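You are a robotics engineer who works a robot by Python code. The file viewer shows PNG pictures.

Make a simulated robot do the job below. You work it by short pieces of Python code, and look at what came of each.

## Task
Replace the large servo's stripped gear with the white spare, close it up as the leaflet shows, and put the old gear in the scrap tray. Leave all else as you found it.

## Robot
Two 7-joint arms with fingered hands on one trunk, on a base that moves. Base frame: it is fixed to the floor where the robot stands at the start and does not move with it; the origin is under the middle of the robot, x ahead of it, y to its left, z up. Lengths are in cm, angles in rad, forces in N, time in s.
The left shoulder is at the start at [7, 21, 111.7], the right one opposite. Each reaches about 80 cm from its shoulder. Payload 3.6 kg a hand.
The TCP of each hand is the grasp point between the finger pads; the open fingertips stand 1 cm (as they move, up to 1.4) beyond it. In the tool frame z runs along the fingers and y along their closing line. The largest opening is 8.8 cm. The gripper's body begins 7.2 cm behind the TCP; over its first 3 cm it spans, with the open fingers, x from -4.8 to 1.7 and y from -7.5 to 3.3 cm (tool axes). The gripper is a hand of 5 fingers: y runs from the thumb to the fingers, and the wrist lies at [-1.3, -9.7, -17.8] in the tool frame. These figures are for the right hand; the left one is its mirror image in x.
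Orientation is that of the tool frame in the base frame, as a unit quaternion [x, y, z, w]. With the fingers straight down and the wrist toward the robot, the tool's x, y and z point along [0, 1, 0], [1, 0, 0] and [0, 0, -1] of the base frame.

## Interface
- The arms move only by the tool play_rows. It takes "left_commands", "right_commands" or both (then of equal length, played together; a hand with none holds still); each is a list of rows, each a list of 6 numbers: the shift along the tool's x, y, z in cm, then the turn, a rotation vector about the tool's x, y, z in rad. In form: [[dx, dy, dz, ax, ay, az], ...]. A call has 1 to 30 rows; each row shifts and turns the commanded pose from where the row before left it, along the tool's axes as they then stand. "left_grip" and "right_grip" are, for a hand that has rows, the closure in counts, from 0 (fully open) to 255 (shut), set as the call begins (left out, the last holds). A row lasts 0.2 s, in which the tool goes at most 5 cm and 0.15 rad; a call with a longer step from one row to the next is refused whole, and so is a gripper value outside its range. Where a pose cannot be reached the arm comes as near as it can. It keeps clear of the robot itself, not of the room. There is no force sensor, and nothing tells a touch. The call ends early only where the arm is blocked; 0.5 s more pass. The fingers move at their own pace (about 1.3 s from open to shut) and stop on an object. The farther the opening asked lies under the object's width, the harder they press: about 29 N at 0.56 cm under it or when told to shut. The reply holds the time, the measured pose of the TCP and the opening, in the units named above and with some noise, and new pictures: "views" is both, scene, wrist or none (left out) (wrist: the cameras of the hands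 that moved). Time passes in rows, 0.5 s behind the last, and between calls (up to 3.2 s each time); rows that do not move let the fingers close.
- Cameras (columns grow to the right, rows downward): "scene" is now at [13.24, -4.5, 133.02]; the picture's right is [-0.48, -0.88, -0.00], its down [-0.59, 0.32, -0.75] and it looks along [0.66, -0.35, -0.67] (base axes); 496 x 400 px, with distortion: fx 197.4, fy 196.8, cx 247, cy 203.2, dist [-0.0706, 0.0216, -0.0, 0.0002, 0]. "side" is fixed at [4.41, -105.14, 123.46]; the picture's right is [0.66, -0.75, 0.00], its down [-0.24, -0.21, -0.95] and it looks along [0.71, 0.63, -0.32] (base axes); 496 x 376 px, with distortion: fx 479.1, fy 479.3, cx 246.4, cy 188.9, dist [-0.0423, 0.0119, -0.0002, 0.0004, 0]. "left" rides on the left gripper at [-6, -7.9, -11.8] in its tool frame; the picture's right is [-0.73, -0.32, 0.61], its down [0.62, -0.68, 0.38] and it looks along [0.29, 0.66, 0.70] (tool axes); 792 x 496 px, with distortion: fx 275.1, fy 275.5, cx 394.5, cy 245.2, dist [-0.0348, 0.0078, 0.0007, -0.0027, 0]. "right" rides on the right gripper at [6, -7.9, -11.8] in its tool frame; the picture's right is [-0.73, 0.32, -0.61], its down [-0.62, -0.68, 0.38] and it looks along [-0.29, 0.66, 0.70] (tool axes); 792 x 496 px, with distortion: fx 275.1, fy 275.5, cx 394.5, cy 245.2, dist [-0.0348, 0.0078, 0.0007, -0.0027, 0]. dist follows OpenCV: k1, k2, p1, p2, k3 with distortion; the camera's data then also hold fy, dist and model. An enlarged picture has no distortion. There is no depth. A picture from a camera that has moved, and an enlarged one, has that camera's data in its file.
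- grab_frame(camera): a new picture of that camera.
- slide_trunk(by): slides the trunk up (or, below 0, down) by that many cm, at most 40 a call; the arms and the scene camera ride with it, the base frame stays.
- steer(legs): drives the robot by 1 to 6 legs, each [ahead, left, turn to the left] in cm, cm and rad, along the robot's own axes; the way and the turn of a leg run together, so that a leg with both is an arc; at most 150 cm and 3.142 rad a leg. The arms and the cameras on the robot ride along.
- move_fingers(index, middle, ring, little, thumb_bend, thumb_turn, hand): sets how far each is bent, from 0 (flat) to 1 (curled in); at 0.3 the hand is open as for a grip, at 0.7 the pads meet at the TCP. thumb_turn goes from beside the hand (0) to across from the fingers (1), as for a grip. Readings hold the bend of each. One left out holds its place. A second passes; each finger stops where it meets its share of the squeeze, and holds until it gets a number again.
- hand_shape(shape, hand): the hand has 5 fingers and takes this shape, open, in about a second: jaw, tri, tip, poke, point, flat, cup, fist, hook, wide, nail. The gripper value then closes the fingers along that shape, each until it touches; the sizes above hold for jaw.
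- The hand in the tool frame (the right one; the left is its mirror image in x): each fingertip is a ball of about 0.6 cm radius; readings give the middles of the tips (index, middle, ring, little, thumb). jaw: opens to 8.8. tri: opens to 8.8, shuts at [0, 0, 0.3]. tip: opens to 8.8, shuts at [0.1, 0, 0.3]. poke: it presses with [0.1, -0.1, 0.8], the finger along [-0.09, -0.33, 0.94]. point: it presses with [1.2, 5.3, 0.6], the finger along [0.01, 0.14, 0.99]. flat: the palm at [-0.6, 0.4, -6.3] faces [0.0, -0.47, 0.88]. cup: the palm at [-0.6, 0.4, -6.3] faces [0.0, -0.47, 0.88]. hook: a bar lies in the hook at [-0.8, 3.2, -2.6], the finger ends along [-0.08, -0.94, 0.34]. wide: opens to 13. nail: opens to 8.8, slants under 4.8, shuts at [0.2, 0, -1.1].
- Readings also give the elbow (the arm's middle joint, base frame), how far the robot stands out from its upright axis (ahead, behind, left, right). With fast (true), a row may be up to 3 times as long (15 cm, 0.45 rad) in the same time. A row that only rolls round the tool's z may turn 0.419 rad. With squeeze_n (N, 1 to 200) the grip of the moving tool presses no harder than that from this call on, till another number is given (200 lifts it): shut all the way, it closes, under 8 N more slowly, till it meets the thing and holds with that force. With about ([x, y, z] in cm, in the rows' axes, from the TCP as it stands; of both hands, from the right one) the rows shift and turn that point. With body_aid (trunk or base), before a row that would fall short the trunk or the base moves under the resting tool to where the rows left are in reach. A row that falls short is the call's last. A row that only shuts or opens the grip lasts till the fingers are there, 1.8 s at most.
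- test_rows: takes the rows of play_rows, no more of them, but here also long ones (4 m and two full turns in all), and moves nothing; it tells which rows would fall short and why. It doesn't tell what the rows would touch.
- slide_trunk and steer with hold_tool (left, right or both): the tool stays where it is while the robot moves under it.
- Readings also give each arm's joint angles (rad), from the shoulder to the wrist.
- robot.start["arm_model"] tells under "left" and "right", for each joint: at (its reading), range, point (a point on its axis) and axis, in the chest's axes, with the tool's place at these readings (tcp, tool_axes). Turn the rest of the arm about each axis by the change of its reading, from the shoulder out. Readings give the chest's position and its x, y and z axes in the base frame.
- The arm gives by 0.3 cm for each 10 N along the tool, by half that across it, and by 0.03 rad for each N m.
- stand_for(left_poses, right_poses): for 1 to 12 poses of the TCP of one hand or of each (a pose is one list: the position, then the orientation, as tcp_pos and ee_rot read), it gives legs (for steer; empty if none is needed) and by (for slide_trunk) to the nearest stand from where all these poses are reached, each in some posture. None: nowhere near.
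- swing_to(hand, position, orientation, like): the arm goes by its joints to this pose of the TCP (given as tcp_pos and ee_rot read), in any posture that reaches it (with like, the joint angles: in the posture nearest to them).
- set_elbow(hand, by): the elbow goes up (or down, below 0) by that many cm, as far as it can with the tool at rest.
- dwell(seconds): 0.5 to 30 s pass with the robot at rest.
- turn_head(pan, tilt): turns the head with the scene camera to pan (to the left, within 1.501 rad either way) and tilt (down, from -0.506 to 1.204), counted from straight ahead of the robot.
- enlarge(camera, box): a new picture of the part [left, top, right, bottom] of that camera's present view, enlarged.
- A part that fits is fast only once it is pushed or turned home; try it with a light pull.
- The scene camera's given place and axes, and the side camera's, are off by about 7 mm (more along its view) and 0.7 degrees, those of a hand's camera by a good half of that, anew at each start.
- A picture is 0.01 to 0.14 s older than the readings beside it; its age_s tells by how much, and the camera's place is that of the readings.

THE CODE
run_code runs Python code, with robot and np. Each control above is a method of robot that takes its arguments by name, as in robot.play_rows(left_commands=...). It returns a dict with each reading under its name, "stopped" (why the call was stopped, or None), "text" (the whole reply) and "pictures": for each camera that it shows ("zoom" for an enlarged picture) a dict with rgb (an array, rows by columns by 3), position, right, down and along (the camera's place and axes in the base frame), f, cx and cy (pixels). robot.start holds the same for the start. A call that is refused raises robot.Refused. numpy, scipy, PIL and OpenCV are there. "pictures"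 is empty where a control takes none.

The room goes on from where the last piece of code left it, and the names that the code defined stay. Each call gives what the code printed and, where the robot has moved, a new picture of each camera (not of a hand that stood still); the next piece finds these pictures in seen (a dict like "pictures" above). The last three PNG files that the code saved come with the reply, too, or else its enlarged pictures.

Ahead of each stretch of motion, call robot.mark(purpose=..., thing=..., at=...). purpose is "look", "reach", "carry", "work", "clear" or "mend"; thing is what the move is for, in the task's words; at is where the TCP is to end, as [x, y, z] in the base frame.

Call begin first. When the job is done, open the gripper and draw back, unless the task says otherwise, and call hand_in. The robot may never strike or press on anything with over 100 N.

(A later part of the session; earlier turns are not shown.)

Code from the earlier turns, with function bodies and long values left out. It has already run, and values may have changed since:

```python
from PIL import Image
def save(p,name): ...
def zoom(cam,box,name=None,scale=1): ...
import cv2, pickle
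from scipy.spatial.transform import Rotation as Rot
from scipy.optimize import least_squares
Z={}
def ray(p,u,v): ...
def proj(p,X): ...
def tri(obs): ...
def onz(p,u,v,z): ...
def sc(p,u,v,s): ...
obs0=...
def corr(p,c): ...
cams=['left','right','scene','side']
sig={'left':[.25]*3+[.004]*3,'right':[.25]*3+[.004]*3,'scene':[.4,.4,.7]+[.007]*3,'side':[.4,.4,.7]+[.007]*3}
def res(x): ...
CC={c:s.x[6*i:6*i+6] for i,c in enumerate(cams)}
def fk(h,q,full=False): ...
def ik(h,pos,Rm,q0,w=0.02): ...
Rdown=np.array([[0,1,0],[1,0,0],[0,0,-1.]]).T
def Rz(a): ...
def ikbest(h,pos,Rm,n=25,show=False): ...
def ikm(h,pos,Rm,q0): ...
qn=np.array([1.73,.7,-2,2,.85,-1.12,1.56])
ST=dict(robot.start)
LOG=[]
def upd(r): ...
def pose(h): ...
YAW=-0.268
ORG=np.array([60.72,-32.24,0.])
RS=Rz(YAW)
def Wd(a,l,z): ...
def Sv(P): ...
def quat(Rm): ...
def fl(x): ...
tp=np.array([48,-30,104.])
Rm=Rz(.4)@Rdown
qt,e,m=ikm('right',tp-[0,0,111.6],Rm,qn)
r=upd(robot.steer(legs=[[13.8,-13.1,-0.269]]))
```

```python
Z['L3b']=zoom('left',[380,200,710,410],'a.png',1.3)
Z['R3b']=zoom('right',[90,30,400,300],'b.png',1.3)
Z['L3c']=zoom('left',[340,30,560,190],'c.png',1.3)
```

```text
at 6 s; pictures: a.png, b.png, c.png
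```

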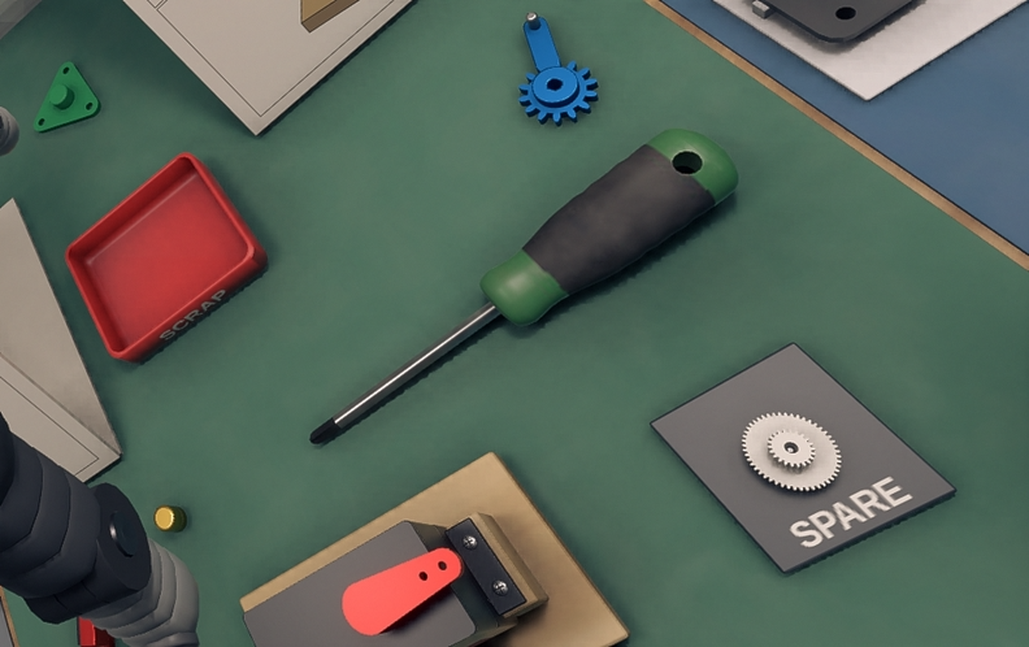

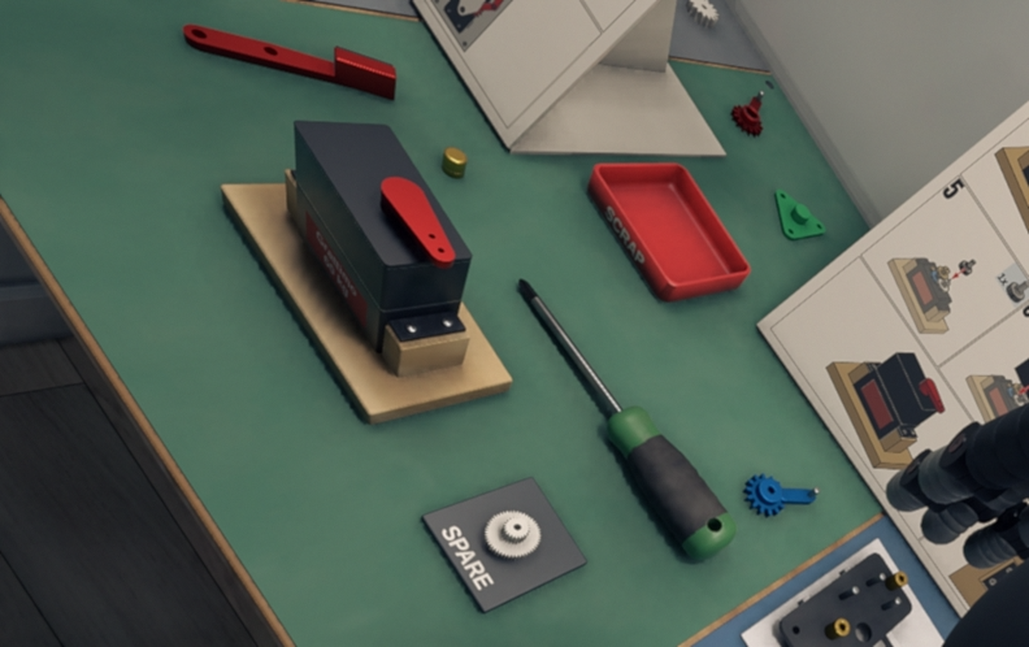

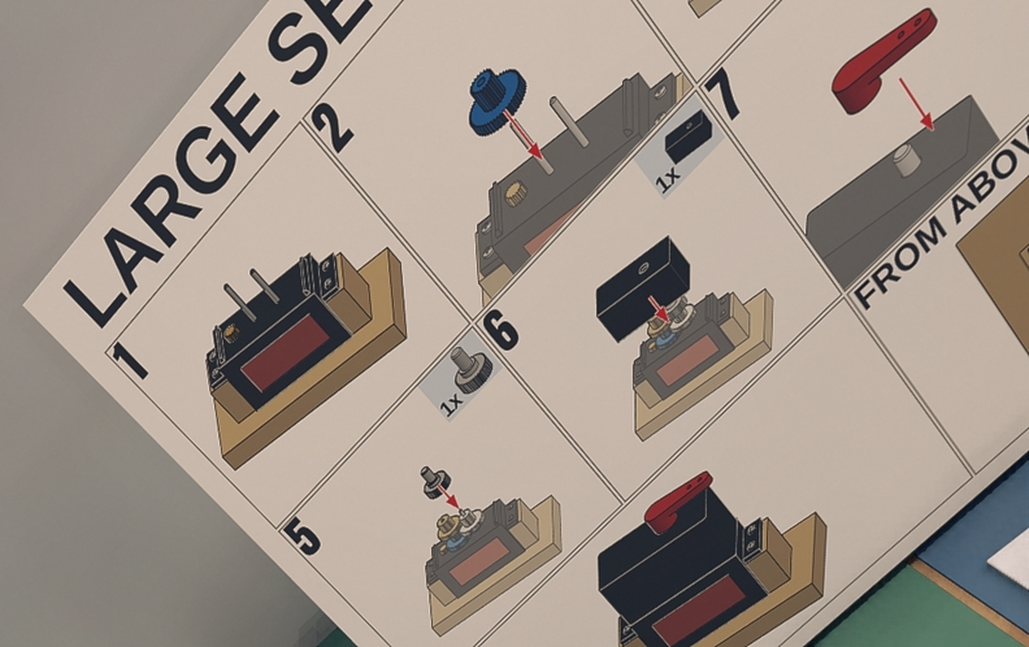

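```python
SHOT={} # key -> (cam, shot id)
def reg(key,cam,shot): SHOT[key]=(cam,shot)
for k in ['L0','L1','Lfull']: reg(k,'left','L0')
for k in ['R0','R1','Rsp']: reg(k,'right','R0')
for k in ['S0','S1','Ssp','Sfull']: reg(k,'side','S')
reg('C0','scene','C0');reg('C3','scene','C3')
for k in ['R2','R2b','R2c']: reg(k,'right','R2')
for k in ['L3','L3b','L3c']: reg(k,'left','L3')
for k in ['R3','R3b']: reg(k,'right','R3')
OBS=[]
def add(key,s,d,sg=1.0):
    for n,(u,v) in d.items(): OBS.append((n,key,(u+.5)/s-.5,(v+.5)/s-.5,sg*(2 if n[:3] in('cov','brd') else 1)))
inv={id(v):k for k,v in Z.items()}
for n,l in obs0.items():
    for c,p,u,v in l:
        OBS.append((n,inv[id(p)],u,v,2 if n[:3] in('cov','brd','pad','mat') else 1))
add('L0',1,{'scrBL':(264,318)})
add('R2b',1.3,{'scrFL':(443,176),'scrBL':(485,164),'scrFR':(543,452),'scrBR':(585,432),'hole1':(663,378),'hole2':(672,404),'brd_FL':(297,157),'brd_BL':(477,114),'brd_FR':(440,581),'brd_BR':(615,485),'cov_FL':(494,163),'cov_BL':(589,137),'cov_FR':(588,420),'brass':(561,45)})
add('R2',1.3,{'redhole':(374,440),'claw_c':(540,502),'brass':(513,521),'scrFL':(454,585),'scrBL':(474,579),'mat_c':(203,398),'disc1':(361,265),'disc2':(360,225),'disc3':(336,259),'disc4':(399,281)})
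add('L1',1.4,{'disc1':(435,539),'disc2':(444,505),'disc3':(449,562),'disc4':(400,542)})
add('L3',1.3,{'scrFR':(627,275),'scrBR':(576,200),'hole1':(500,257),'hole2':(532,239),'brd_FL':(339,600),'brd_BL':(196,296),'brd_FR':(843,354),'brd_BR':(615,51),'cov_FL':(286,504),'cov_BL':(200,320),'cov_FR':(591,348),'cov_BR':(474,163),'brass':(72,160)})
add('R3',1.3,{'scrFR':(583,428),'scrBR':(650,416),'hole1':(621,258),'hole2':(637,284),'brd_FL':(230,163),'brd_FR':(504,588),'brd_BR':(771,523),'cov_FL':(365,43),'cov_BL':(540,51),'cov_FR':(535,313),'cov_BR':(696,297),'brass':(662,106),'claw_c':(766,98)})
add('C3',2,{'scrFL':(227,466),'scrBL':(213,416),'scrFR':(564,328),'scrBR':(545,284),'hole1':(482,193),'hole2':(511,183),'brd_FL':(192,663),'brd_BL':(135,441),'brd_FR':(702,439),'brd_BR':(614,251),'cov_FL':(220,394),'cov_BL':(189,284),'cov_FR':(526,273),'brass':(35,334),'spare':(938,227),'pad_FL':(893,384),'pad_BL':(814,239)})
add('L3b',1.3,{'spare':(791,448),'pad_FL':(783,571),'pad_BL':(650,424),'pad_BR':(794,343),'pad_FR':(957,491),'leaf_c':(257,135),'grn':(59,94),'bluepin':(531,17),'bluehole':(555,85),'sdhole':(686,162),'white_c':(867,99)})
add('R3b',1.3,{'spare':(518,527),'pad_FL':(421,517),'pad_FR':(484,611),'pad_BL':(531,477),'pad_BR':(587,562),'leaf_c':(757,325),'grn':(802,212),'bluepin':(816,490),'sdhole':(714,524),'redhole':(194,34),'claw_c':(510,150)})
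add('Ssp',2,{'pad_FL':(247,368),'pad_FR':(412,526),'pad_BR':(744,422),'pad_BL':(570,274),'spare':(489,285)})
add('Rsp',1.3,{'pad_FL':(289,273),'pad_FR':(508,546),'pad_BR':(673,369),'pad_BL':(480,120),'spare':(561,280)})
add('S1',2,{'sdhole':(757,457),'bluehole':(924,454),'leaf_c':(908,283),'white_c':(860,650)})
OBS=[o for o in OBS if not(o[0] in('pad_FL','pad_FR') and o[1] in ('R1','C0'))]
from scipy.sparse import lil_matrix
PRE={'L0','R0','R2','C0'}
def Bmat(p):
    B=np.stack([p['right'],p['down'],p['along']],1);u,_,vt=np.linalg.svd(B);return u@vt
def BA(verbose=True,groups=None,pos_s=.03,rot_s=.0008):
    global CC,PP,SS,DB
    cnt={}
    for o in OBS: cnt.setdefault(o[0],set()).add(SHOT[o[1]][1])
    nm=[n for n in cnt if len(cnt[n])>1]; ob=[o for o in OBS if o[0] in nm]
    shots=sorted({SHOT[o[1]][1] for o in ob})
    X0=np.array([tri([(corr(Z[o[1]],CC[SHOT[o[1]][0]]),o[2],o[3]) for o in ob if o[0]==n])[0] for n in nm])
    ci=np.array([cams.index(SHOT[o[1]][0]) for o in ob]);si=np.array([shots.index(SHOT[o[1]][1]) for o in ob]);pi=np.array([nm.index(o[0]) for o in ob])
    pre=np.array([SHOT[o[1]][1] in PRE for o in ob])
    Bm=np.array([Bmat(Z[o[1]]) for o in ob]);Pm=np.array([Z[o[1]]['position'] for o in ob]);F=np.array([[Z[o[1]][k] for k in('f','cx','cy')] for o in ob]);UV=np.array([o[2:4] for o in ob]);SG=np.array([o[4] for o in ob])
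    ns=len(shots);sg=np.concatenate([sig[c] for c in cams])
    G=[['cov_FL','cov_BL','cov_FR','cov_BR'],['brd_FL','brd_BL','brd_FR','brd_BR'],['scrFL','scrBL','scrFR','scrBR'],['pad_FL','pad_BL','pad_FR','pad_BR'],['hole1','hole2']]
    def f(x):
        C=x[:24].reshape(4,6);D=x[24:27];Sx=x[27:27+6*ns].reshape(ns,6);X=x[27+6*ns:].reshape(-1,3)
        c=C[ci]+Sx[si]
        Xp=X[pi].copy(); Xp[pre]=(Xp[pre]-[12,-15,0])@Rz(D[2]).T+[12+D[0],-15+D[1],0]
        loc=np.einsum('nij,ni->nj',Bm,Xp-Pm)-c[:,:3]
        loc=Rot.from_rotvec(c[:,3:]).inv().apply(loc)
        uv=F[:,1:]+F[:,:1]*loc[:,:2]/loc[:,2:]
        r=[((uv-UV)/SG[:,None]).ravel(),x[:24]/sg,D/[.1,.1,.002],(Sx/([pos_s]*3+[rot_s]*3)).ravel()]
        for g in G:
            z=np.array([X[nm.index(k),2] for k in g if k in nm]); r.append((z-z.mean())/.02)
        return np.concatenate(r)
    s=least_squares(f,np.r_[np.concatenate([CC[c] for c in cams]),np.zeros(3+6*ns),X0.ravel()],loss='soft_l1',x_scale='jac')
    CC={c:s.x[6*i:6*i+6] for i,c in enumerate(cams)};DB=s.x[24:27];SS=dict(zip(shots,s.x[27:27+6*ns].reshape(ns,6)));PP=dict(zip(nm,s.x[27+6*ns:].reshape(-1,3)))
    e=s.fun[:2*len(ob)].reshape(-1,2)
    sd=np.sqrt(np.diag(np.linalg.inv(s.jac.T@s.jac)))
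    print('rms',np.sqrt((e**2).mean()),'drive',DB)
    for i,c in enumerate(cams): print(c,CC[c][:3],CC[c][3:]*1000,'+-',sd[6*i:6*i+3],sd[6*i+3:6*i+6]*1000)
    for o,ee in zip(ob,e):
        if np.abs(ee).max()>2.5: print('  out',o[0],o[1],ee)
    if verbose:
        for i,(k,v) in enumerate(PP.items()): print(k,Sv(v),sd[27+6*ns+3*i:30+6*ns+3*i])
        for k,v in SS.items(): print(k,v[:3],v[3:]*1000)
BA()
```

```text
rms 2.2284034201741383 drive [-0.026  0.057  0.001]
left [ 0.315 -0.349 -0.79 ] [ 0.168  6.081 -1.469] +- [0.216 0.194 0.301] [2.615 3.229 2.461]
right [-0.061  0.102  0.319] [-3.488 -4.515 -9.041] +- [0.18  0.182 0.281] [3.095 2.544 2.4  ]
scene [0.73  0.018 0.212] [ 0.392  5.749 -3.432] +- [0.276 0.242 0.269] [3.057 3.9   3.025]
side [-0.176 -0.497  0.119] [  6.772 -11.062  -5.015] +- [0.292 0.35  0.354] [3.216 3.303 3.002]
  out grn R1 [-4.165 -5.931]
  out disc2 L1 [-0.081 28.758]
  out disc4 L1 [  0.053 -27.189]
cov_FL [-2.224  2.988 88.467] [0.259 0.194 0.337]
cov_BL [ 1.272  2.993 88.469] [0.271 0.198 0.337]
cov_FR [-2.23  -4.131 88.462] [0.248 0.184 0.336]
cov_BR [ 1.28  -4.123 88.472] [0.26  0.191 0.337]
hole1 [-0.457 -3.851 89.729] [0.253 0.186 0.33 ]
hole2 [-0.453 -4.549 89.723] [0.251 0.185 0.33 ]
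brd_FL [-3.952  5.844 81.597] [0.261 0.199 0.354]
brd_BL [ 2.936  5.894 81.599] [0.286 0.21  0.355]
brd_FR [-3.883 -7.014 81.596] [0.243 0.183 0.354]
brd_BR [ 3.013 -6.97  81.601] [0.267 0.194 0.354]
brd_FRb [-3.839 -6.914 80.524] [0.263 0.195 0.369]
scrFR [-1.228 -4.756 84.634] [0.251 0.185 0.344]
scrBR [ 0.371 -4.738 84.64 ] [0.256 0.188 0.344]
scrFL [-1.285  3.644 84.637] [0.263 0.195 0.345]
claw_c [11.787  9.078 80.763] [0.333 0.231 0.383]
leaf_c [22.379 -6.704 80.978] [0.346 0.233 0.38 ]
redhole [-0.982 15.415 81.104] [0.302 0.23  0.375]
grn [34.432  2.354 81.664] [0.46  0.266 0.424]
brass [ 7.468  7.643 81.816] [0.306 0.216 0.368]
spare [ -1.362 -14.988  82.76 ] [0.238 0.184 0.343]
mat_c [-10.592  19.112  80.36 ] [0.298 0.254 0.462]
scrBL [ 0.325  3.656 84.638] [0.268 0.198 0.345]
disc1 [-1.596 24.411 87.333] [0.363 0.281 0.443]
disc2 [-4.625 22.167 92.668] [0.326 0.272 0.398]
disc3 [-3.97  23.553 88.445] [0.336 0.271 0.423]
disc4 [ 5.286 28.493 81.779] [0.487 0.355 0.572]
pad_FL [ -4.133 -12.256  80.902] [0.233 0.18  0.348]
pad_BL [  1.359 -12.227  80.911] [0.251 0.188 0.35 ]
pad_BR [  1.406 -17.737  80.909] [0.246 0.191 0.349]
pad_FR [ -4.08  -17.756  80.905] [0.23  0.182 0.348]
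bluepin [ 17.541 -20.275  81.876] [0.333 0.243 0.445]
bluehole [ 14.234 -18.8    81.663] [0.292 0.221 0.364]
sdhole [  7.732 -19.384  83.615] [0.264 0.204 0.351]
white_c [  7.06  -25.771  80.617] [0.26  0.213 0.356]
C0 [ 0.007  0.002 -0.   ] [-0.08   0.348  0.008]
C3 [-0.005 -0.002  0.001] [ 0.085 -0.276 -0.048]
L0 [-0.002 -0.004  0.003] [ 0.113  0.032 -0.242]
L3 [ 0.005  0.001 -0.007] [-0.106  0.102  0.181]
R0 [-0.027  0.019  0.006] [-0.756 -0.844 -0.012]
R2 [ 0.025 -0.011 -0.   ] [ 0.442  0.317 -0.098]
R3 [ 0.    -0.005 -0.003] [ 0.057  0.17  -0.037]
S [-0.001 -0.002  0.   ] [ 0.064 -0.078 -0.053]
at 6 s; pictures: none, as the robot has not moved
```

```python
OBS=[o for o in OBS if not(o[0].startswith('disc') or (o[0]=='grn' and o[1]=='R1'))]
BA(False)
from PIL import ImageDraw
def tips(h):
    p,R=pose(h); return p+np.array(ST[h+'_fingertips'])@R.T
def sphere_outline(p,c,r,n=48):
    d=c-p['position'];D=np.linalg.norm(d);d/=D
    e1=np.cross(d,[0,0,1.]);e1/=np.linalg.norm(e1);e2=np.cross(d,e1);t=np.linspace(0,2*np.pi,n)
    return proj(p,c-d*r*r/D+r*np.sqrt(1-r*r/D/D)*(np.outer(np.cos(t),e1)+np.outer(np.sin(t),e2)))
def show(p,name,s=1.3,lines=(),pts=(),gamma=1.0,crop=None):
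    a=np.asarray(p['rgb']).astype(float)
    if gamma!=1: a=255*(a/255)**gamma
    im=Image.fromarray(a.astype(np.uint8));x0=y0=0
    if crop is not None:
        crop=[int(c) for c in crop];im=im.crop(crop);x0,y0=crop[:2]
    im=im.resize((int(round(im.width*s)),int(round(im.height*s))),Image.BICUBIC);d=ImageDraw.Draw(im)
    T=lambda q:((q[0]-x0+.5)*s-.5,(q[1]-y0+.5)*s-.5)
    for l in lines: d.line([T(q) for q in l],fill=(255,255,0),width=1)
    for q in pts:
        x,y=T(q);d.line([x-5,y,x+5,y],fill=(0,255,255));d.line([x,y-5,x,y+5],fill=(0,255,255))
    im.save(name)
for h,b,n in (('left',[320,190,450,290],'a.png'),('right',[380,190,510,290],'b.png'),('left',[350,350,480,440],'c.png')):
    p=zoom(h,b);pc=corr(p,CC[h]);T=tips(h)
    show(p,n,lines=[sphere_outline(pc,t,.6) for t in T],pts=proj(p,T),gamma=.6)
```

```text
rms 0.5070750268199128 drive [-0.033  0.041  0.001]
left [ 0.312 -0.356 -0.797] [-0.484  6.162 -1.399] +- [0.213 0.198 0.295] [2.622 3.239 2.484]
right [-0.09   0.079  0.297] [-3.954 -4.026 -9.188] +- [0.185 0.177 0.276] [3.154 2.512 2.425]
scene [0.736 0.016 0.206] [ 0.256  5.637 -3.638] +- [0.272 0.244 0.271] [3.045 3.908 3.026]
side [-0.201 -0.515  0.109] [  6.614 -10.979  -4.966] +- [0.294 0.348 0.357] [3.226 3.318 3.009]
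at 6 s; pictures: a.png, b.png, c.png
```

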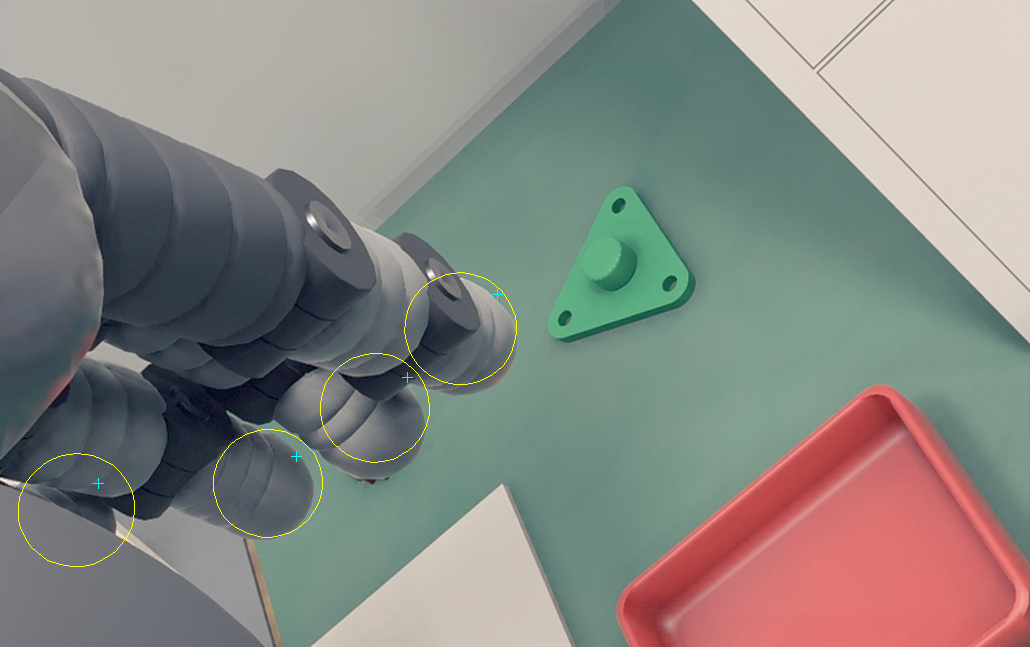

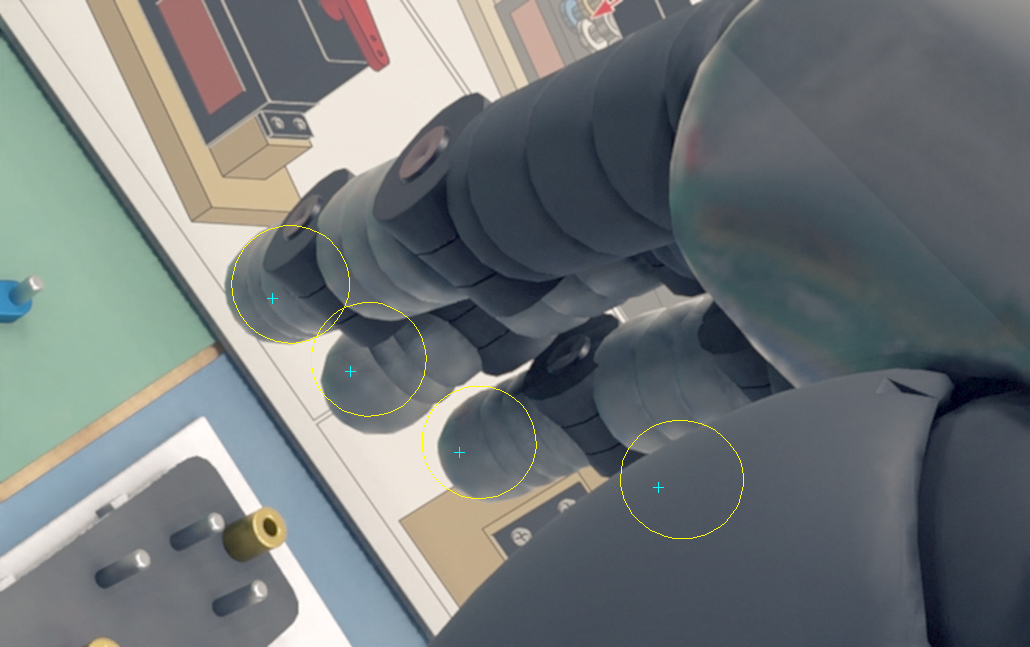

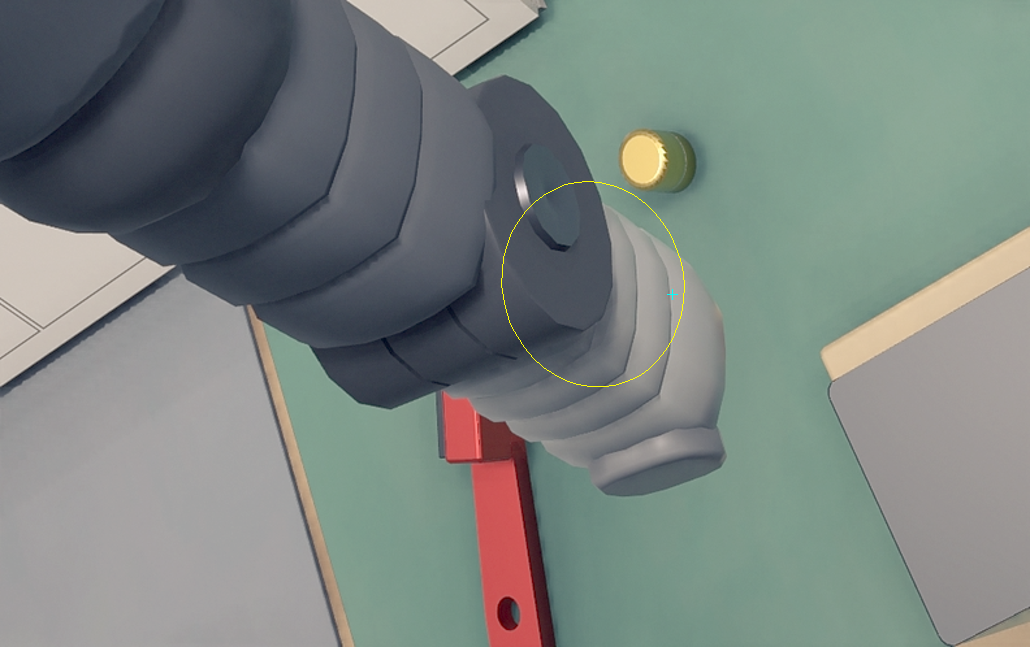

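```python
T=tips('right')
p=zoom('side',[170,130,262,200]);Z['Sf']=p;pc=corr(p,CC['side'])
show(p,'a.png',2,lines=[sphere_outline(pc,t,.6) for t in T],gamma=.6)
p=zoom('right',[300,355,430,440]);pc=corr(p,CC['right'])
show(p,'b.png',lines=[sphere_outline(pc,t,.6) for t in T],pts=proj(p,T),gamma=.6)
T=tips('left')
p=zoom('scene',[130,130,212,196]);pc=corr(p,CC['scene'])
show(p,'c.png',2,lines=[sphere_outline(pc,t,.6) for t in T],gamma=.6)
```

```text
at 6 s; pictures: a.png, b.png, c.png
```

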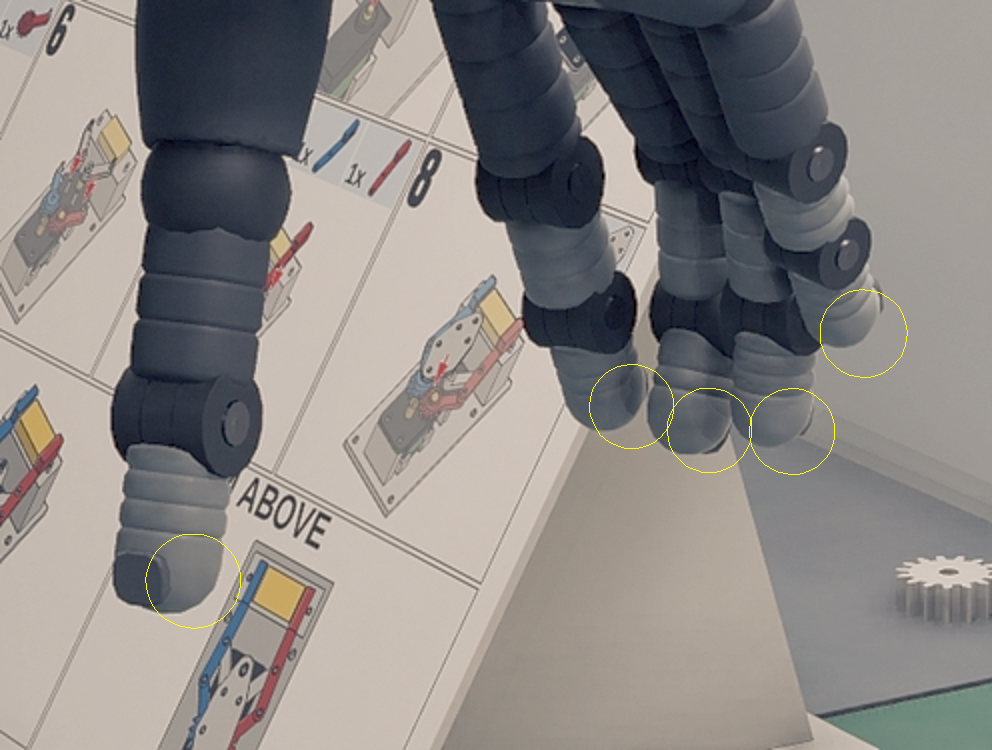

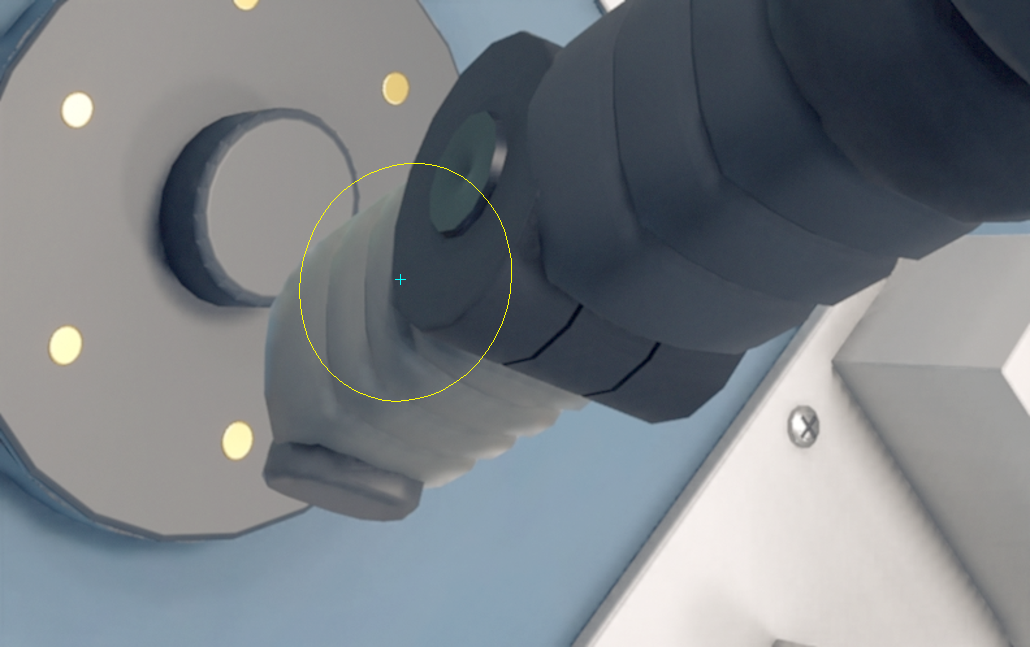

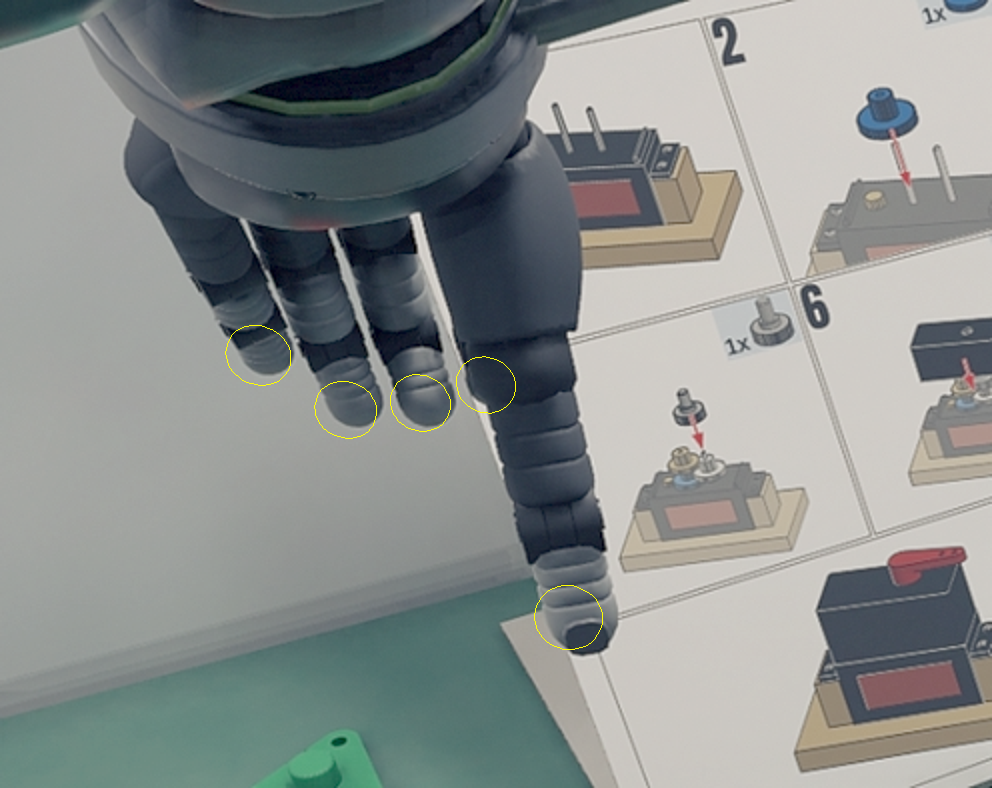

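```python
Z['Cf']=p
Z['Lf1']=zoom('left',[320,190,450,290]);Z['Lf2']=zoom('left',[350,350,480,440]);Z['Rf1']=zoom('right',[380,190,510,290]);Z['Rf2']=zoom('right',[300,355,430,440])
reg('Sf','side','S');reg('Cf','scene','C3');reg('Lf1','left','L3');reg('Lf2','left','L3');reg('Rf1','right','R3');reg('Rf2','right','R3')
TOBS=[] # (finger, hand, hand pose, key,u,v,sigma)
def addt(key,s,h,d,sg):
    for i,(u,v) in d.items(): TOBS.append((i,h,pose(h),key,(u+.5)/s-.5,(v+.5)/s-.5,sg))
addt('Sf',2,'right',{4:(168,560),0:(608,392),1:(690,415),2:(774,408),3:(845,312)},2)
addt('Cf',2,'left',{4:(578,616),1:(424,397),2:(353,398),3:(263,347)},2)
addt('Lf1',1.3,'left',{0:(462,338),1:(370,424),2:(257,487)},4)
addt('Lf2',1.3,'left',{4:(617,365)},8)
addt('Rf1',1.3,'right',{0:(284,287),1:(380,376),2:(495,446)},4)
addt('Rf2',1.3,'right',{4:(388,360)},8)
TIP0=(np.array(ST['right_fingertips'])+np.array(ST['left_fingertips'])*[-1,1,1])/2
def BA(verbose=True,pos_s=.03,rot_s=.0008):
    global CC,PP,SS,DB,TIPV
    cnt={}
    for o in OBS: cnt.setdefault(o[0],set()).add(SHOT[o[1]][1])
    nm=[n for n in cnt if len(cnt[n])>1]; ob=[o for o in OBS if o[0] in nm];n1=len(ob)
    shots=sorted({SHOT[o[1]][1] for o in ob})
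    X0=np.array([tri([(corr(Z[o[1]],CC[SHOT[o[1]][0]]),o[2],o[3]) for o in ob if o[0]==n])[0] for n in nm])
    pi=np.array([nm.index(o[0]) for o in ob])
    ob=ob+[('tip%d'%t[0],)+t[3:] for t in TOBS]
    ti=np.array([t[0] for t in TOBS]);tm=np.array([[1 if t[1]=='right' else -1,1,1] for t in TOBS]);tP=np.array([t[2][0] for t in TOBS]);tR=np.array([t[2][1] for t in TOBS])
    ci=np.array([cams.index(SHOT[o[1]][0]) for o in ob]);si=np.array([shots.index(SHOT[o[1]][1]) for o in ob])
    pre=np.array([SHOT[o[1]][1] in PRE for o in ob])
    Bm=np.array([Bmat(Z[o[1]]) for o in ob]);Pm=np.array([Z[o[1]]['position'] for o in ob]);F=np.array([[Z[o[1]][k] for k in('f','cx','cy')] for o in ob]);UV=np.array([o[2:4] for o in ob]);SG=np.array([o[4] for o in ob])
    ns=len(shots);sg=np.concatenate([sig[c] for c in cams]);k0=42+6*ns
    G=[['cov_FL','cov_BL','cov_FR','cov_BR'],['brd_FL','brd_BL','brd_FR','brd_BR'],['scrFL','scrBL','scrFR','scrBR'],['pad_FL','pad_BL','pad_FR','pad_BR'],['hole1','hole2']]
    def f(x):
        C=x[:24].reshape(4,6);D=x[24:27];dT=x[27:42].reshape(5,3);Sx=x[42:k0].reshape(ns,6);X=x[k0:].reshape(-1,3)
        c=C[ci]+Sx[si]
        Xp=np.r_[X[pi],tP+np.einsum('nij,nj->ni',tR,(TIP0+dT)[ti]*tm)]; Xp[pre]=(Xp[pre]-[12,-15,0])@Rz(D[2]).T+[12+D[0],-15+D[1],0]
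        loc=np.einsum('nij,ni->nj',Bm,Xp-Pm)-c[:,:3]
        loc=Rot.from_rotvec(c[:,3:]).inv().apply(loc)
        uv=F[:,1:]+F[:,:1]*loc[:,:2]/loc[:,2:]
        r=[((uv-UV)/SG[:,None]).ravel(),x[:24]/sg,D/[.1,.1,.002],(dT/np.array([.08]*4+[.15])[:,None]).ravel(),(Sx/([pos_s]*3+[rot_s]*3)).ravel()]
        for g in G:
            z=np.array([X[nm.index(k),2] for k in g if k in nm]); r.append((z-z.mean())/.02)
        return np.concatenate(r)
    s=least_squares(f,np.r_[np.concatenate([CC[c] for c in cams]),np.zeros(18+6*ns),X0.ravel()],loss='soft_l1',x_scale='jac')
    CC={c:s.x[6*i:6*i+6] for i,c in enumerate(cams)};DB=s.x[24:27];TIPV=s.x[27:42].reshape(5,3);SS=dict(zip(shots,s.x[42:k0].reshape(ns,6)));PP=dict(zip(nm,s.x[k0:].reshape(-1,3)))
    e=s.fun[:2*len(ob)].reshape(-1,2)
    sd=np.sqrt(np.diag(np.linalg.inv(s.jac.T@s.jac)))
    print('rms',np.sqrt((e**2).mean()),'drive',DB,'tips',TIPV.round(2).tolist())
    for i,c in enumerate(cams): print(c,CC[c][:3],CC[c][3:]*1000,'+-',sd[6*i:6*i+3],sd[6*i+3:6*i+6]*1000)
    for o,ee in zip(ob,e):
        if np.abs(ee).max()>2.5: print('  out',o[0],o[1],ee)
    if verbose:
        for i,(k,v) in enumerate(PP.items()): print(k,Sv(v),sd[k0+3*i:k0+3+3*i])
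BA()
```

```text
rms 0.4878800791304573 drive [-0.016  0.011  0.001] tips [[0.04, -0.01, 0.05], [-0.06, -0.05, 0.01], [0.01, 0.04, -0.06], [-0.01, 0.01, -0.02], [-0.01, -0.14, -0.0]]
left [ 0.274 -0.433 -0.299] [-0.77   6.734 -1.393] +- [0.072 0.069 0.096] [2.359 2.608 1.663]
right [-0.141 -0.001  0.762] [-4.578 -4.011 -9.678] +- [0.068 0.07  0.088] [2.386 2.113 1.706]
scene [0.505 0.117 0.475] [ 0.035  5.45  -3.762] +- [0.184 0.181 0.142] [2.802 2.965 2.371]
side [-0.001 -0.304  0.146] [ 5.822 -9.911 -5.701] +- [0.167 0.168 0.249] [2.305 2.289 2.631]
cov_FL [-1.862  3.176 88.014] [0.091 0.06  0.094]
cov_BL [ 1.65   3.181 88.015] [0.093 0.059 0.094]
cov_FR [-1.868 -3.974 88.01 ] [0.084 0.049 0.093]
cov_BR [ 1.658 -3.965 88.019] [0.089 0.055 0.094]
hole1 [-0.086 -3.692 89.286] [0.081 0.043 0.086]
hole2 [-0.082 -4.394 89.28 ] [0.08  0.043 0.086]
brd_FL [-3.601  6.037 81.116] [0.102 0.073 0.11 ]
brd_BL [ 3.314  6.094 81.118] [0.112 0.075 0.111]
brd_FR [-3.533 -6.875 81.115] [0.092 0.056 0.109]
brd_BR [ 3.395 -6.832 81.12 ] [0.101 0.058 0.11 ]
brd_FRb [-3.485 -6.775 80.041] [0.137 0.088 0.15 ]
scrFR [-0.864 -4.604 84.167] [0.086 0.047 0.097]
scrBR [ 0.743 -4.586 84.173] [0.088 0.047 0.097]
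scrFL [-0.921  3.833 84.168] [0.095 0.058 0.098]
claw_c [12.222  9.288 80.252] [0.139 0.09  0.146]
leaf_c [22.856 -6.561 80.483] [0.147 0.076 0.136]
redhole [-0.6   15.66  80.592] [0.135 0.102 0.146]
grn [34.933  2.578 81.169] [0.263 0.103 0.215]
brass [ 7.88   7.851 81.318] [0.113 0.071 0.124]
spare [ -1.003 -14.882  82.296] [0.084 0.045 0.094]
mat_c [-10.27   19.371  79.866] [0.174 0.146 0.307]
scrBL [ 0.694  3.847 84.17 ] [0.097 0.059 0.099]
pad_FL [ -3.785 -12.14   80.429] [0.087 0.048 0.099]
pad_BL [  1.73  -12.113  80.438] [0.091 0.048 0.099]
pad_BR [  1.776 -17.646  80.437] [0.09  0.05  0.098]
pad_FR [ -3.734 -17.664  80.434] [0.086 0.05  0.098]
bluepin [ 17.985 -20.19   81.404] [0.189 0.114 0.287]
bluehole [ 14.666 -18.711  81.194] [0.115 0.073 0.124]
sdhole [  8.133 -19.295  83.159] [0.095 0.057 0.109]
white_c [  7.457 -25.711  80.152] [0.1   0.071 0.114]
at 6 s; pictures: 049_zoom.png, 050_zoom.png, 051_zoom.png
```

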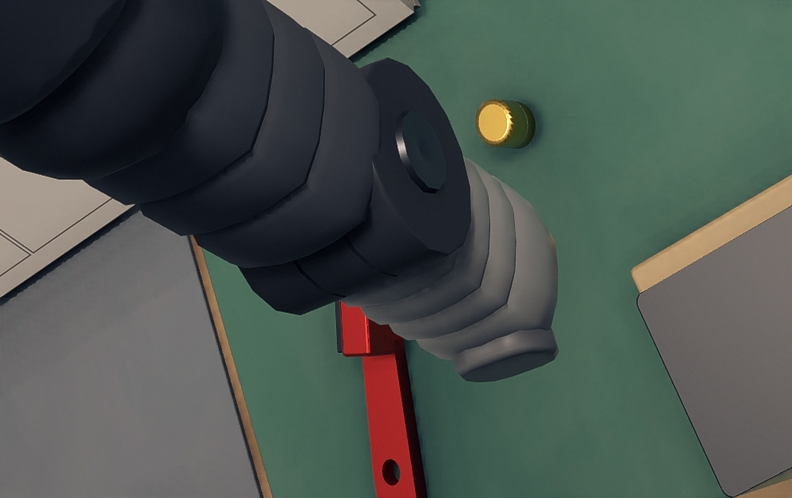

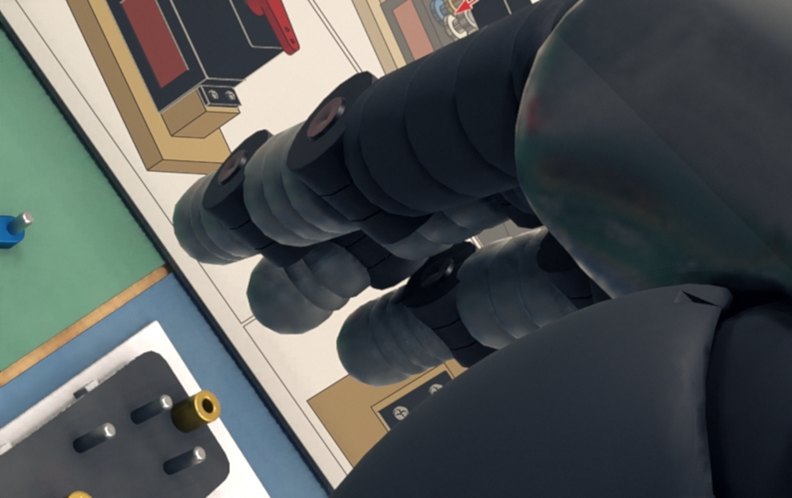

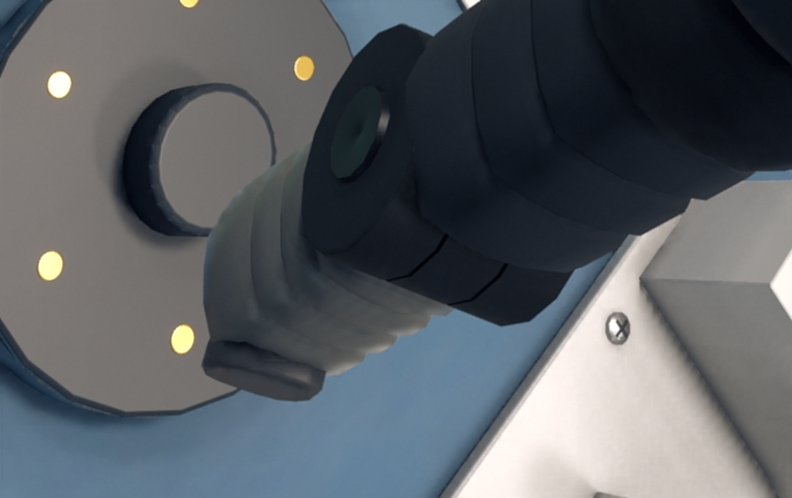

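```python
def cam(key):
    c,s=SHOT[key]; return corr(Z[key],CC[c]+SS.get(s,np.zeros(6)))
def rectify(pc,z,a0,a1,l0,l1,ppc=100,gamma=1):
    A,Lq=np.meshgrid(np.arange(a1,a0,-1/ppc),np.arange(l1,l0,-1/ppc),indexing='ij')
    P=ORG+np.stack([A,Lq,np.full_like(A,z)],-1).reshape(-1,3)@RS.T
    uv=proj(pc,P).reshape(A.shape+(2,)).astype(np.float32)
    im=cv2.remap(np.asarray(pc['rgb']).astype(np.uint8),uv[...,0],uv[...,1],cv2.INTER_CUBIC)
    if gamma!=1: im=(255*(im/255.)**gamma).astype(np.uint8)
    return im,A,Lq
im,A,Lq=rectify(cam('L3'),89.28,-2,2,-6,1)
m=(im[...,0]>200)&(im[...,1]<130)
ls=Lq[0]
for l in np.arange(-0.3,-5,-.3):
    j=np.argmin(abs(ls-l));i=np.where(m[:,j])[0]
    if len(i): print(round(l,2),round(A[i.min(),0],3),round(A[i.max(),0],3),round(A[i.min(),0]-A[i.max(),0],3))
print(Lq[m].max(),Lq[m].min())
Image.fromarray(im).save('a.png')
def circ(c,r,n=60,Rm=np.eye(3)):
    t=np.linspace(0,2*np.pi,n);return np.array(c)+r*np.stack([np.cos(t),np.sin(t),0*t],1)@Rm.T
Z['Sh']=zoom('side',[130,190,212,252]);reg('Sh','side','S')
pc=cam('Sh')
show(pc,'b.png',5,lines=[proj(pc,circ(Wd(-.09,-1.19,z),.75)) for z in (89.28,88.2)],gamma=.6,crop=(150,90,330,220))
Z['Rh']=zoom('right',[140,75,272,158]);reg('Rh','right','R3');pc=cam('Rh')
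show(pc,'c.png',2.5,lines=[proj(pc,circ(Wd(-.09,-1.19,z),.75)) for z in (89.28,88.2)],gamma=.6,crop=(200,120,600,420))
```

```text
-0.9 0.35 -0.54 0.89
-1.2 0.58 -0.78 1.36
-1.5 0.64 -0.84 1.48
-1.8 0.62 -0.81 1.43
-2.1 0.59 -0.78 1.37
-2.4 0.56 -0.74 1.3
-2.7 0.53 -0.71 1.24
-3.0 0.51 -0.68 1.19
-3.3 0.48 -0.65 1.13
-3.6 0.45 -0.61 1.06
-3.9 0.42 -0.58 1.0
-4.2 0.39 -0.55 0.94
-4.5 0.36 -0.52 0.88
-4.8 0.24 -0.4 0.64
-0.7500000000000016 -4.940000000000005
at 6 s; pictures: a.png, b.png, c.png
```

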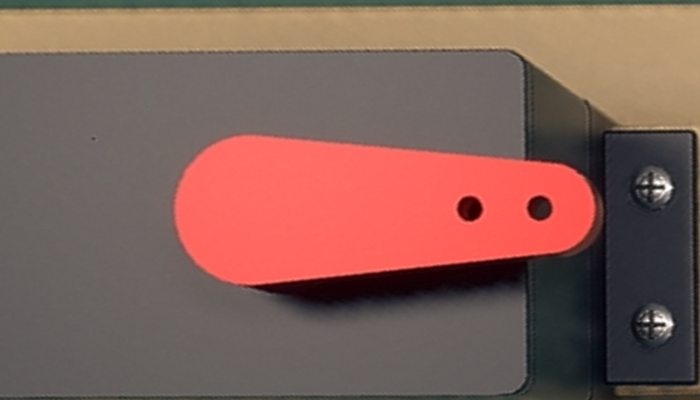

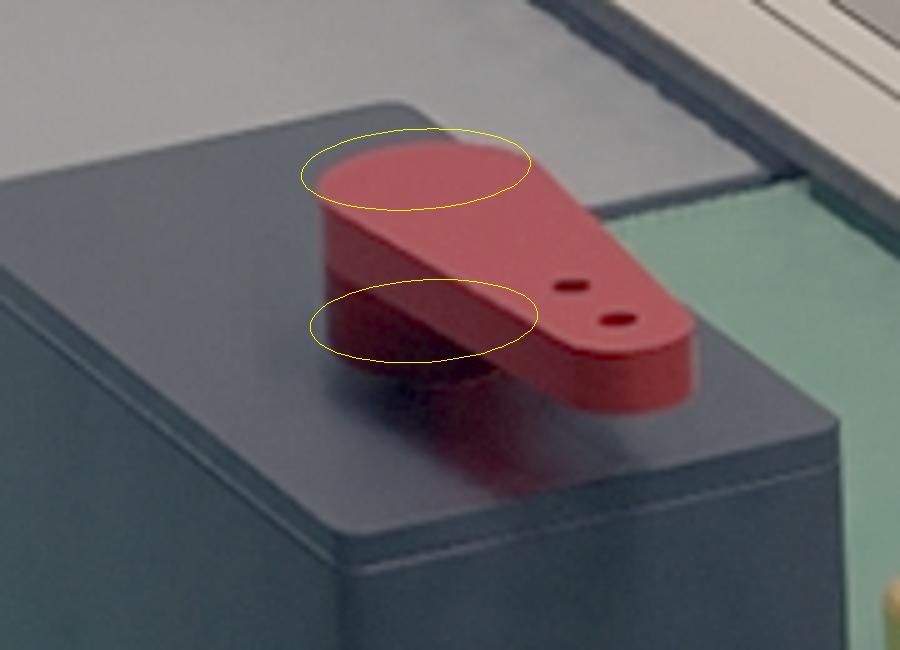

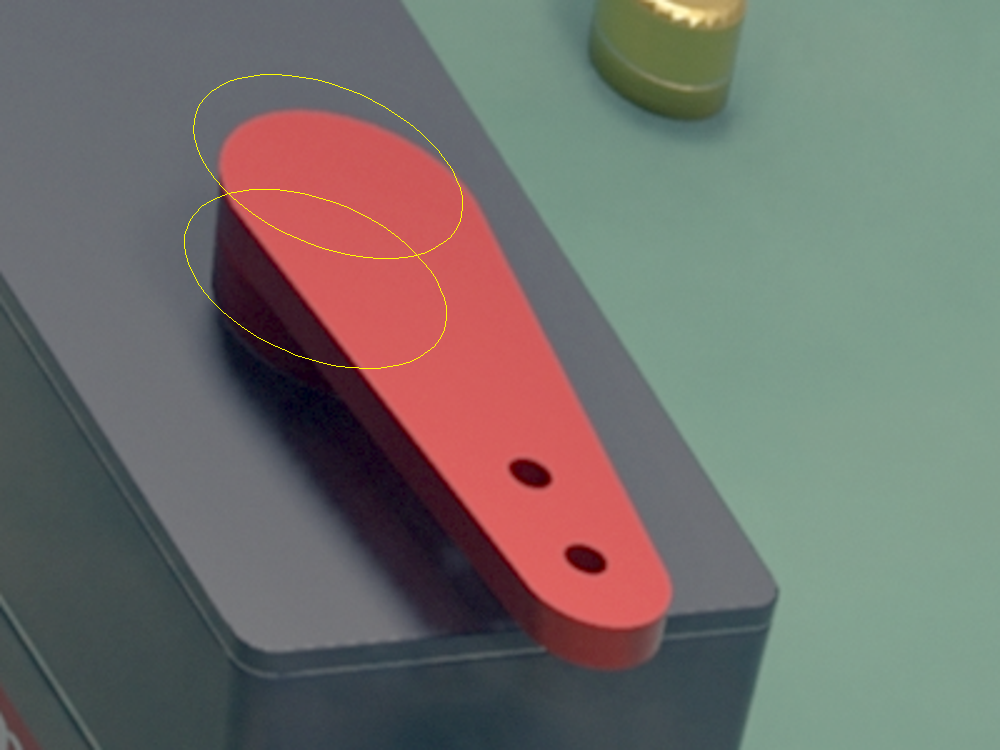

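```python
RD=RS@Rdown
def mkrows(p0,R0,way,vmax=2.5,wmax=.1,ease=True,nmin=1):
    """way: list of (pos,R); smooth-speed polyline in rows"""
    Ps=[np.array(p0)]+[np.array(w[0],float) for w in way];Rs=[R0]+[w[1] for w in way]
    seg=[max(np.linalg.norm(Ps[i+1]-Ps[i])/vmax,np.linalg.norm(Rot.from_matrix(Rs[i].T@Rs[i+1]).as_rotvec())/wmax,1e-6) for i in range(len(way))]
    T=np.r_[0,np.cumsum(seg)];n=max(nmin,int(np.ceil(T[-1]*(1.3 if ease else 1))))
    s=np.linspace(0,1,n+1)
    if ease: s=.4*s+.6*(3*s**2-2*s**3)
    rows=[];pp,Rp=Ps[0],Rs[0]
    for t in s[1:]*T[-1]:
        i=min(np.searchsorted(T,t,side='right')-1,len(way)-1);f=(t-T[i])/seg[i]
        p=Ps[i]+f*(Ps[i+1]-Ps[i]);R=Rs[i]@Rot.from_rotvec(f*Rot.from_matrix(Rs[i].T@Rs[i+1]).as_rotvec()).as_matrix()
        rows.append(fl(np.r_[Rp.T@(p-pp),Rot.from_matrix(Rp.T@R).as_rotvec()]));pp,Rp=p,R
    return rows
def rep(h):
    p,R=pose(h);print(h,'t',ST['time'],'tcp',Sv(p),'rot',Rot.from_matrix(RS.T@R@Rdown.T).as_rotvec(),'w',ST[h+'_grip_width'],'q',ST[h+'_joint angles']);print('   tips',ST[h+'_fingertips'],ST[h+'_bend']);print('   tipsS',Sv(tips(h))[[0,1,4]].round(2).tolist())
def play(h,rows,grip=None,**k):
    a={h+'_commands':rows}
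    if grip is not None: a[h+'_grip']=int(grip)
    r=upd(robot.play_rows(**a,**k));rep(h);return r
def go(h,way,grip=None,vmax=2.5,wmax=.1,ease=True,nmin=1,**k):
    return play(h,mkrows(*pose(h),way,vmax,wmax,ease,nmin),grip,**k)
robot.mark(purpose='reach',thing="large servo's horn",at=fl(Wd(-.1,-1.8,89)))
r=upd(robot.hand_shape(shape='tri',hand='left'));rep('left')
r=go('left',[(Wd(-.1,-1.8,92),RD)],grip=165)
```

```text
left t 7.2 tcp [  4.28   -4.145 107.93 ] rot [-0.     0.003  0.004] w 8.62 q [1.984, 0.063, -1.665, 1.356, 1.365, -1.417, 1.319]
   tips [[-0.71, 4.88, 0.18], [0.66, 5.03, 0.27], [2.1, -0.68, -4.26], [3.0, -0.74, -4.67], [0.0, -5.0, 0.05]] [0.31, 0.3, 0.92, 0.92, 0.3, 0.97]
   tipsS [[9.16, -4.83, 107.74], [9.31, -3.46, 107.65], [-0.72, -4.17, 107.89]]
left t 10.2 tcp [-0.131 -1.789 92.03 ] rot [-0.     0.003  0.004] w 2.99 q [1.93, 0.11, -2.021, 1.73, 1.182, -1.164, 1.766]
   tips [[-0.73, 2.18, 0.31], [0.7, 2.13, 0.29], [2.11, -0.55, -4.61], [3.07, -0.71, -5.19], [0.01, -2.28, 0.27]] [0.56, 0.56, 0.95, 0.96, 0.56, 1.0]
   tipsS [[2.05, -2.51, 91.71], [2.0, -1.08, 91.73], [-2.41, -1.79, 91.77]]
at 10 s; pictures: scene, left, side
```

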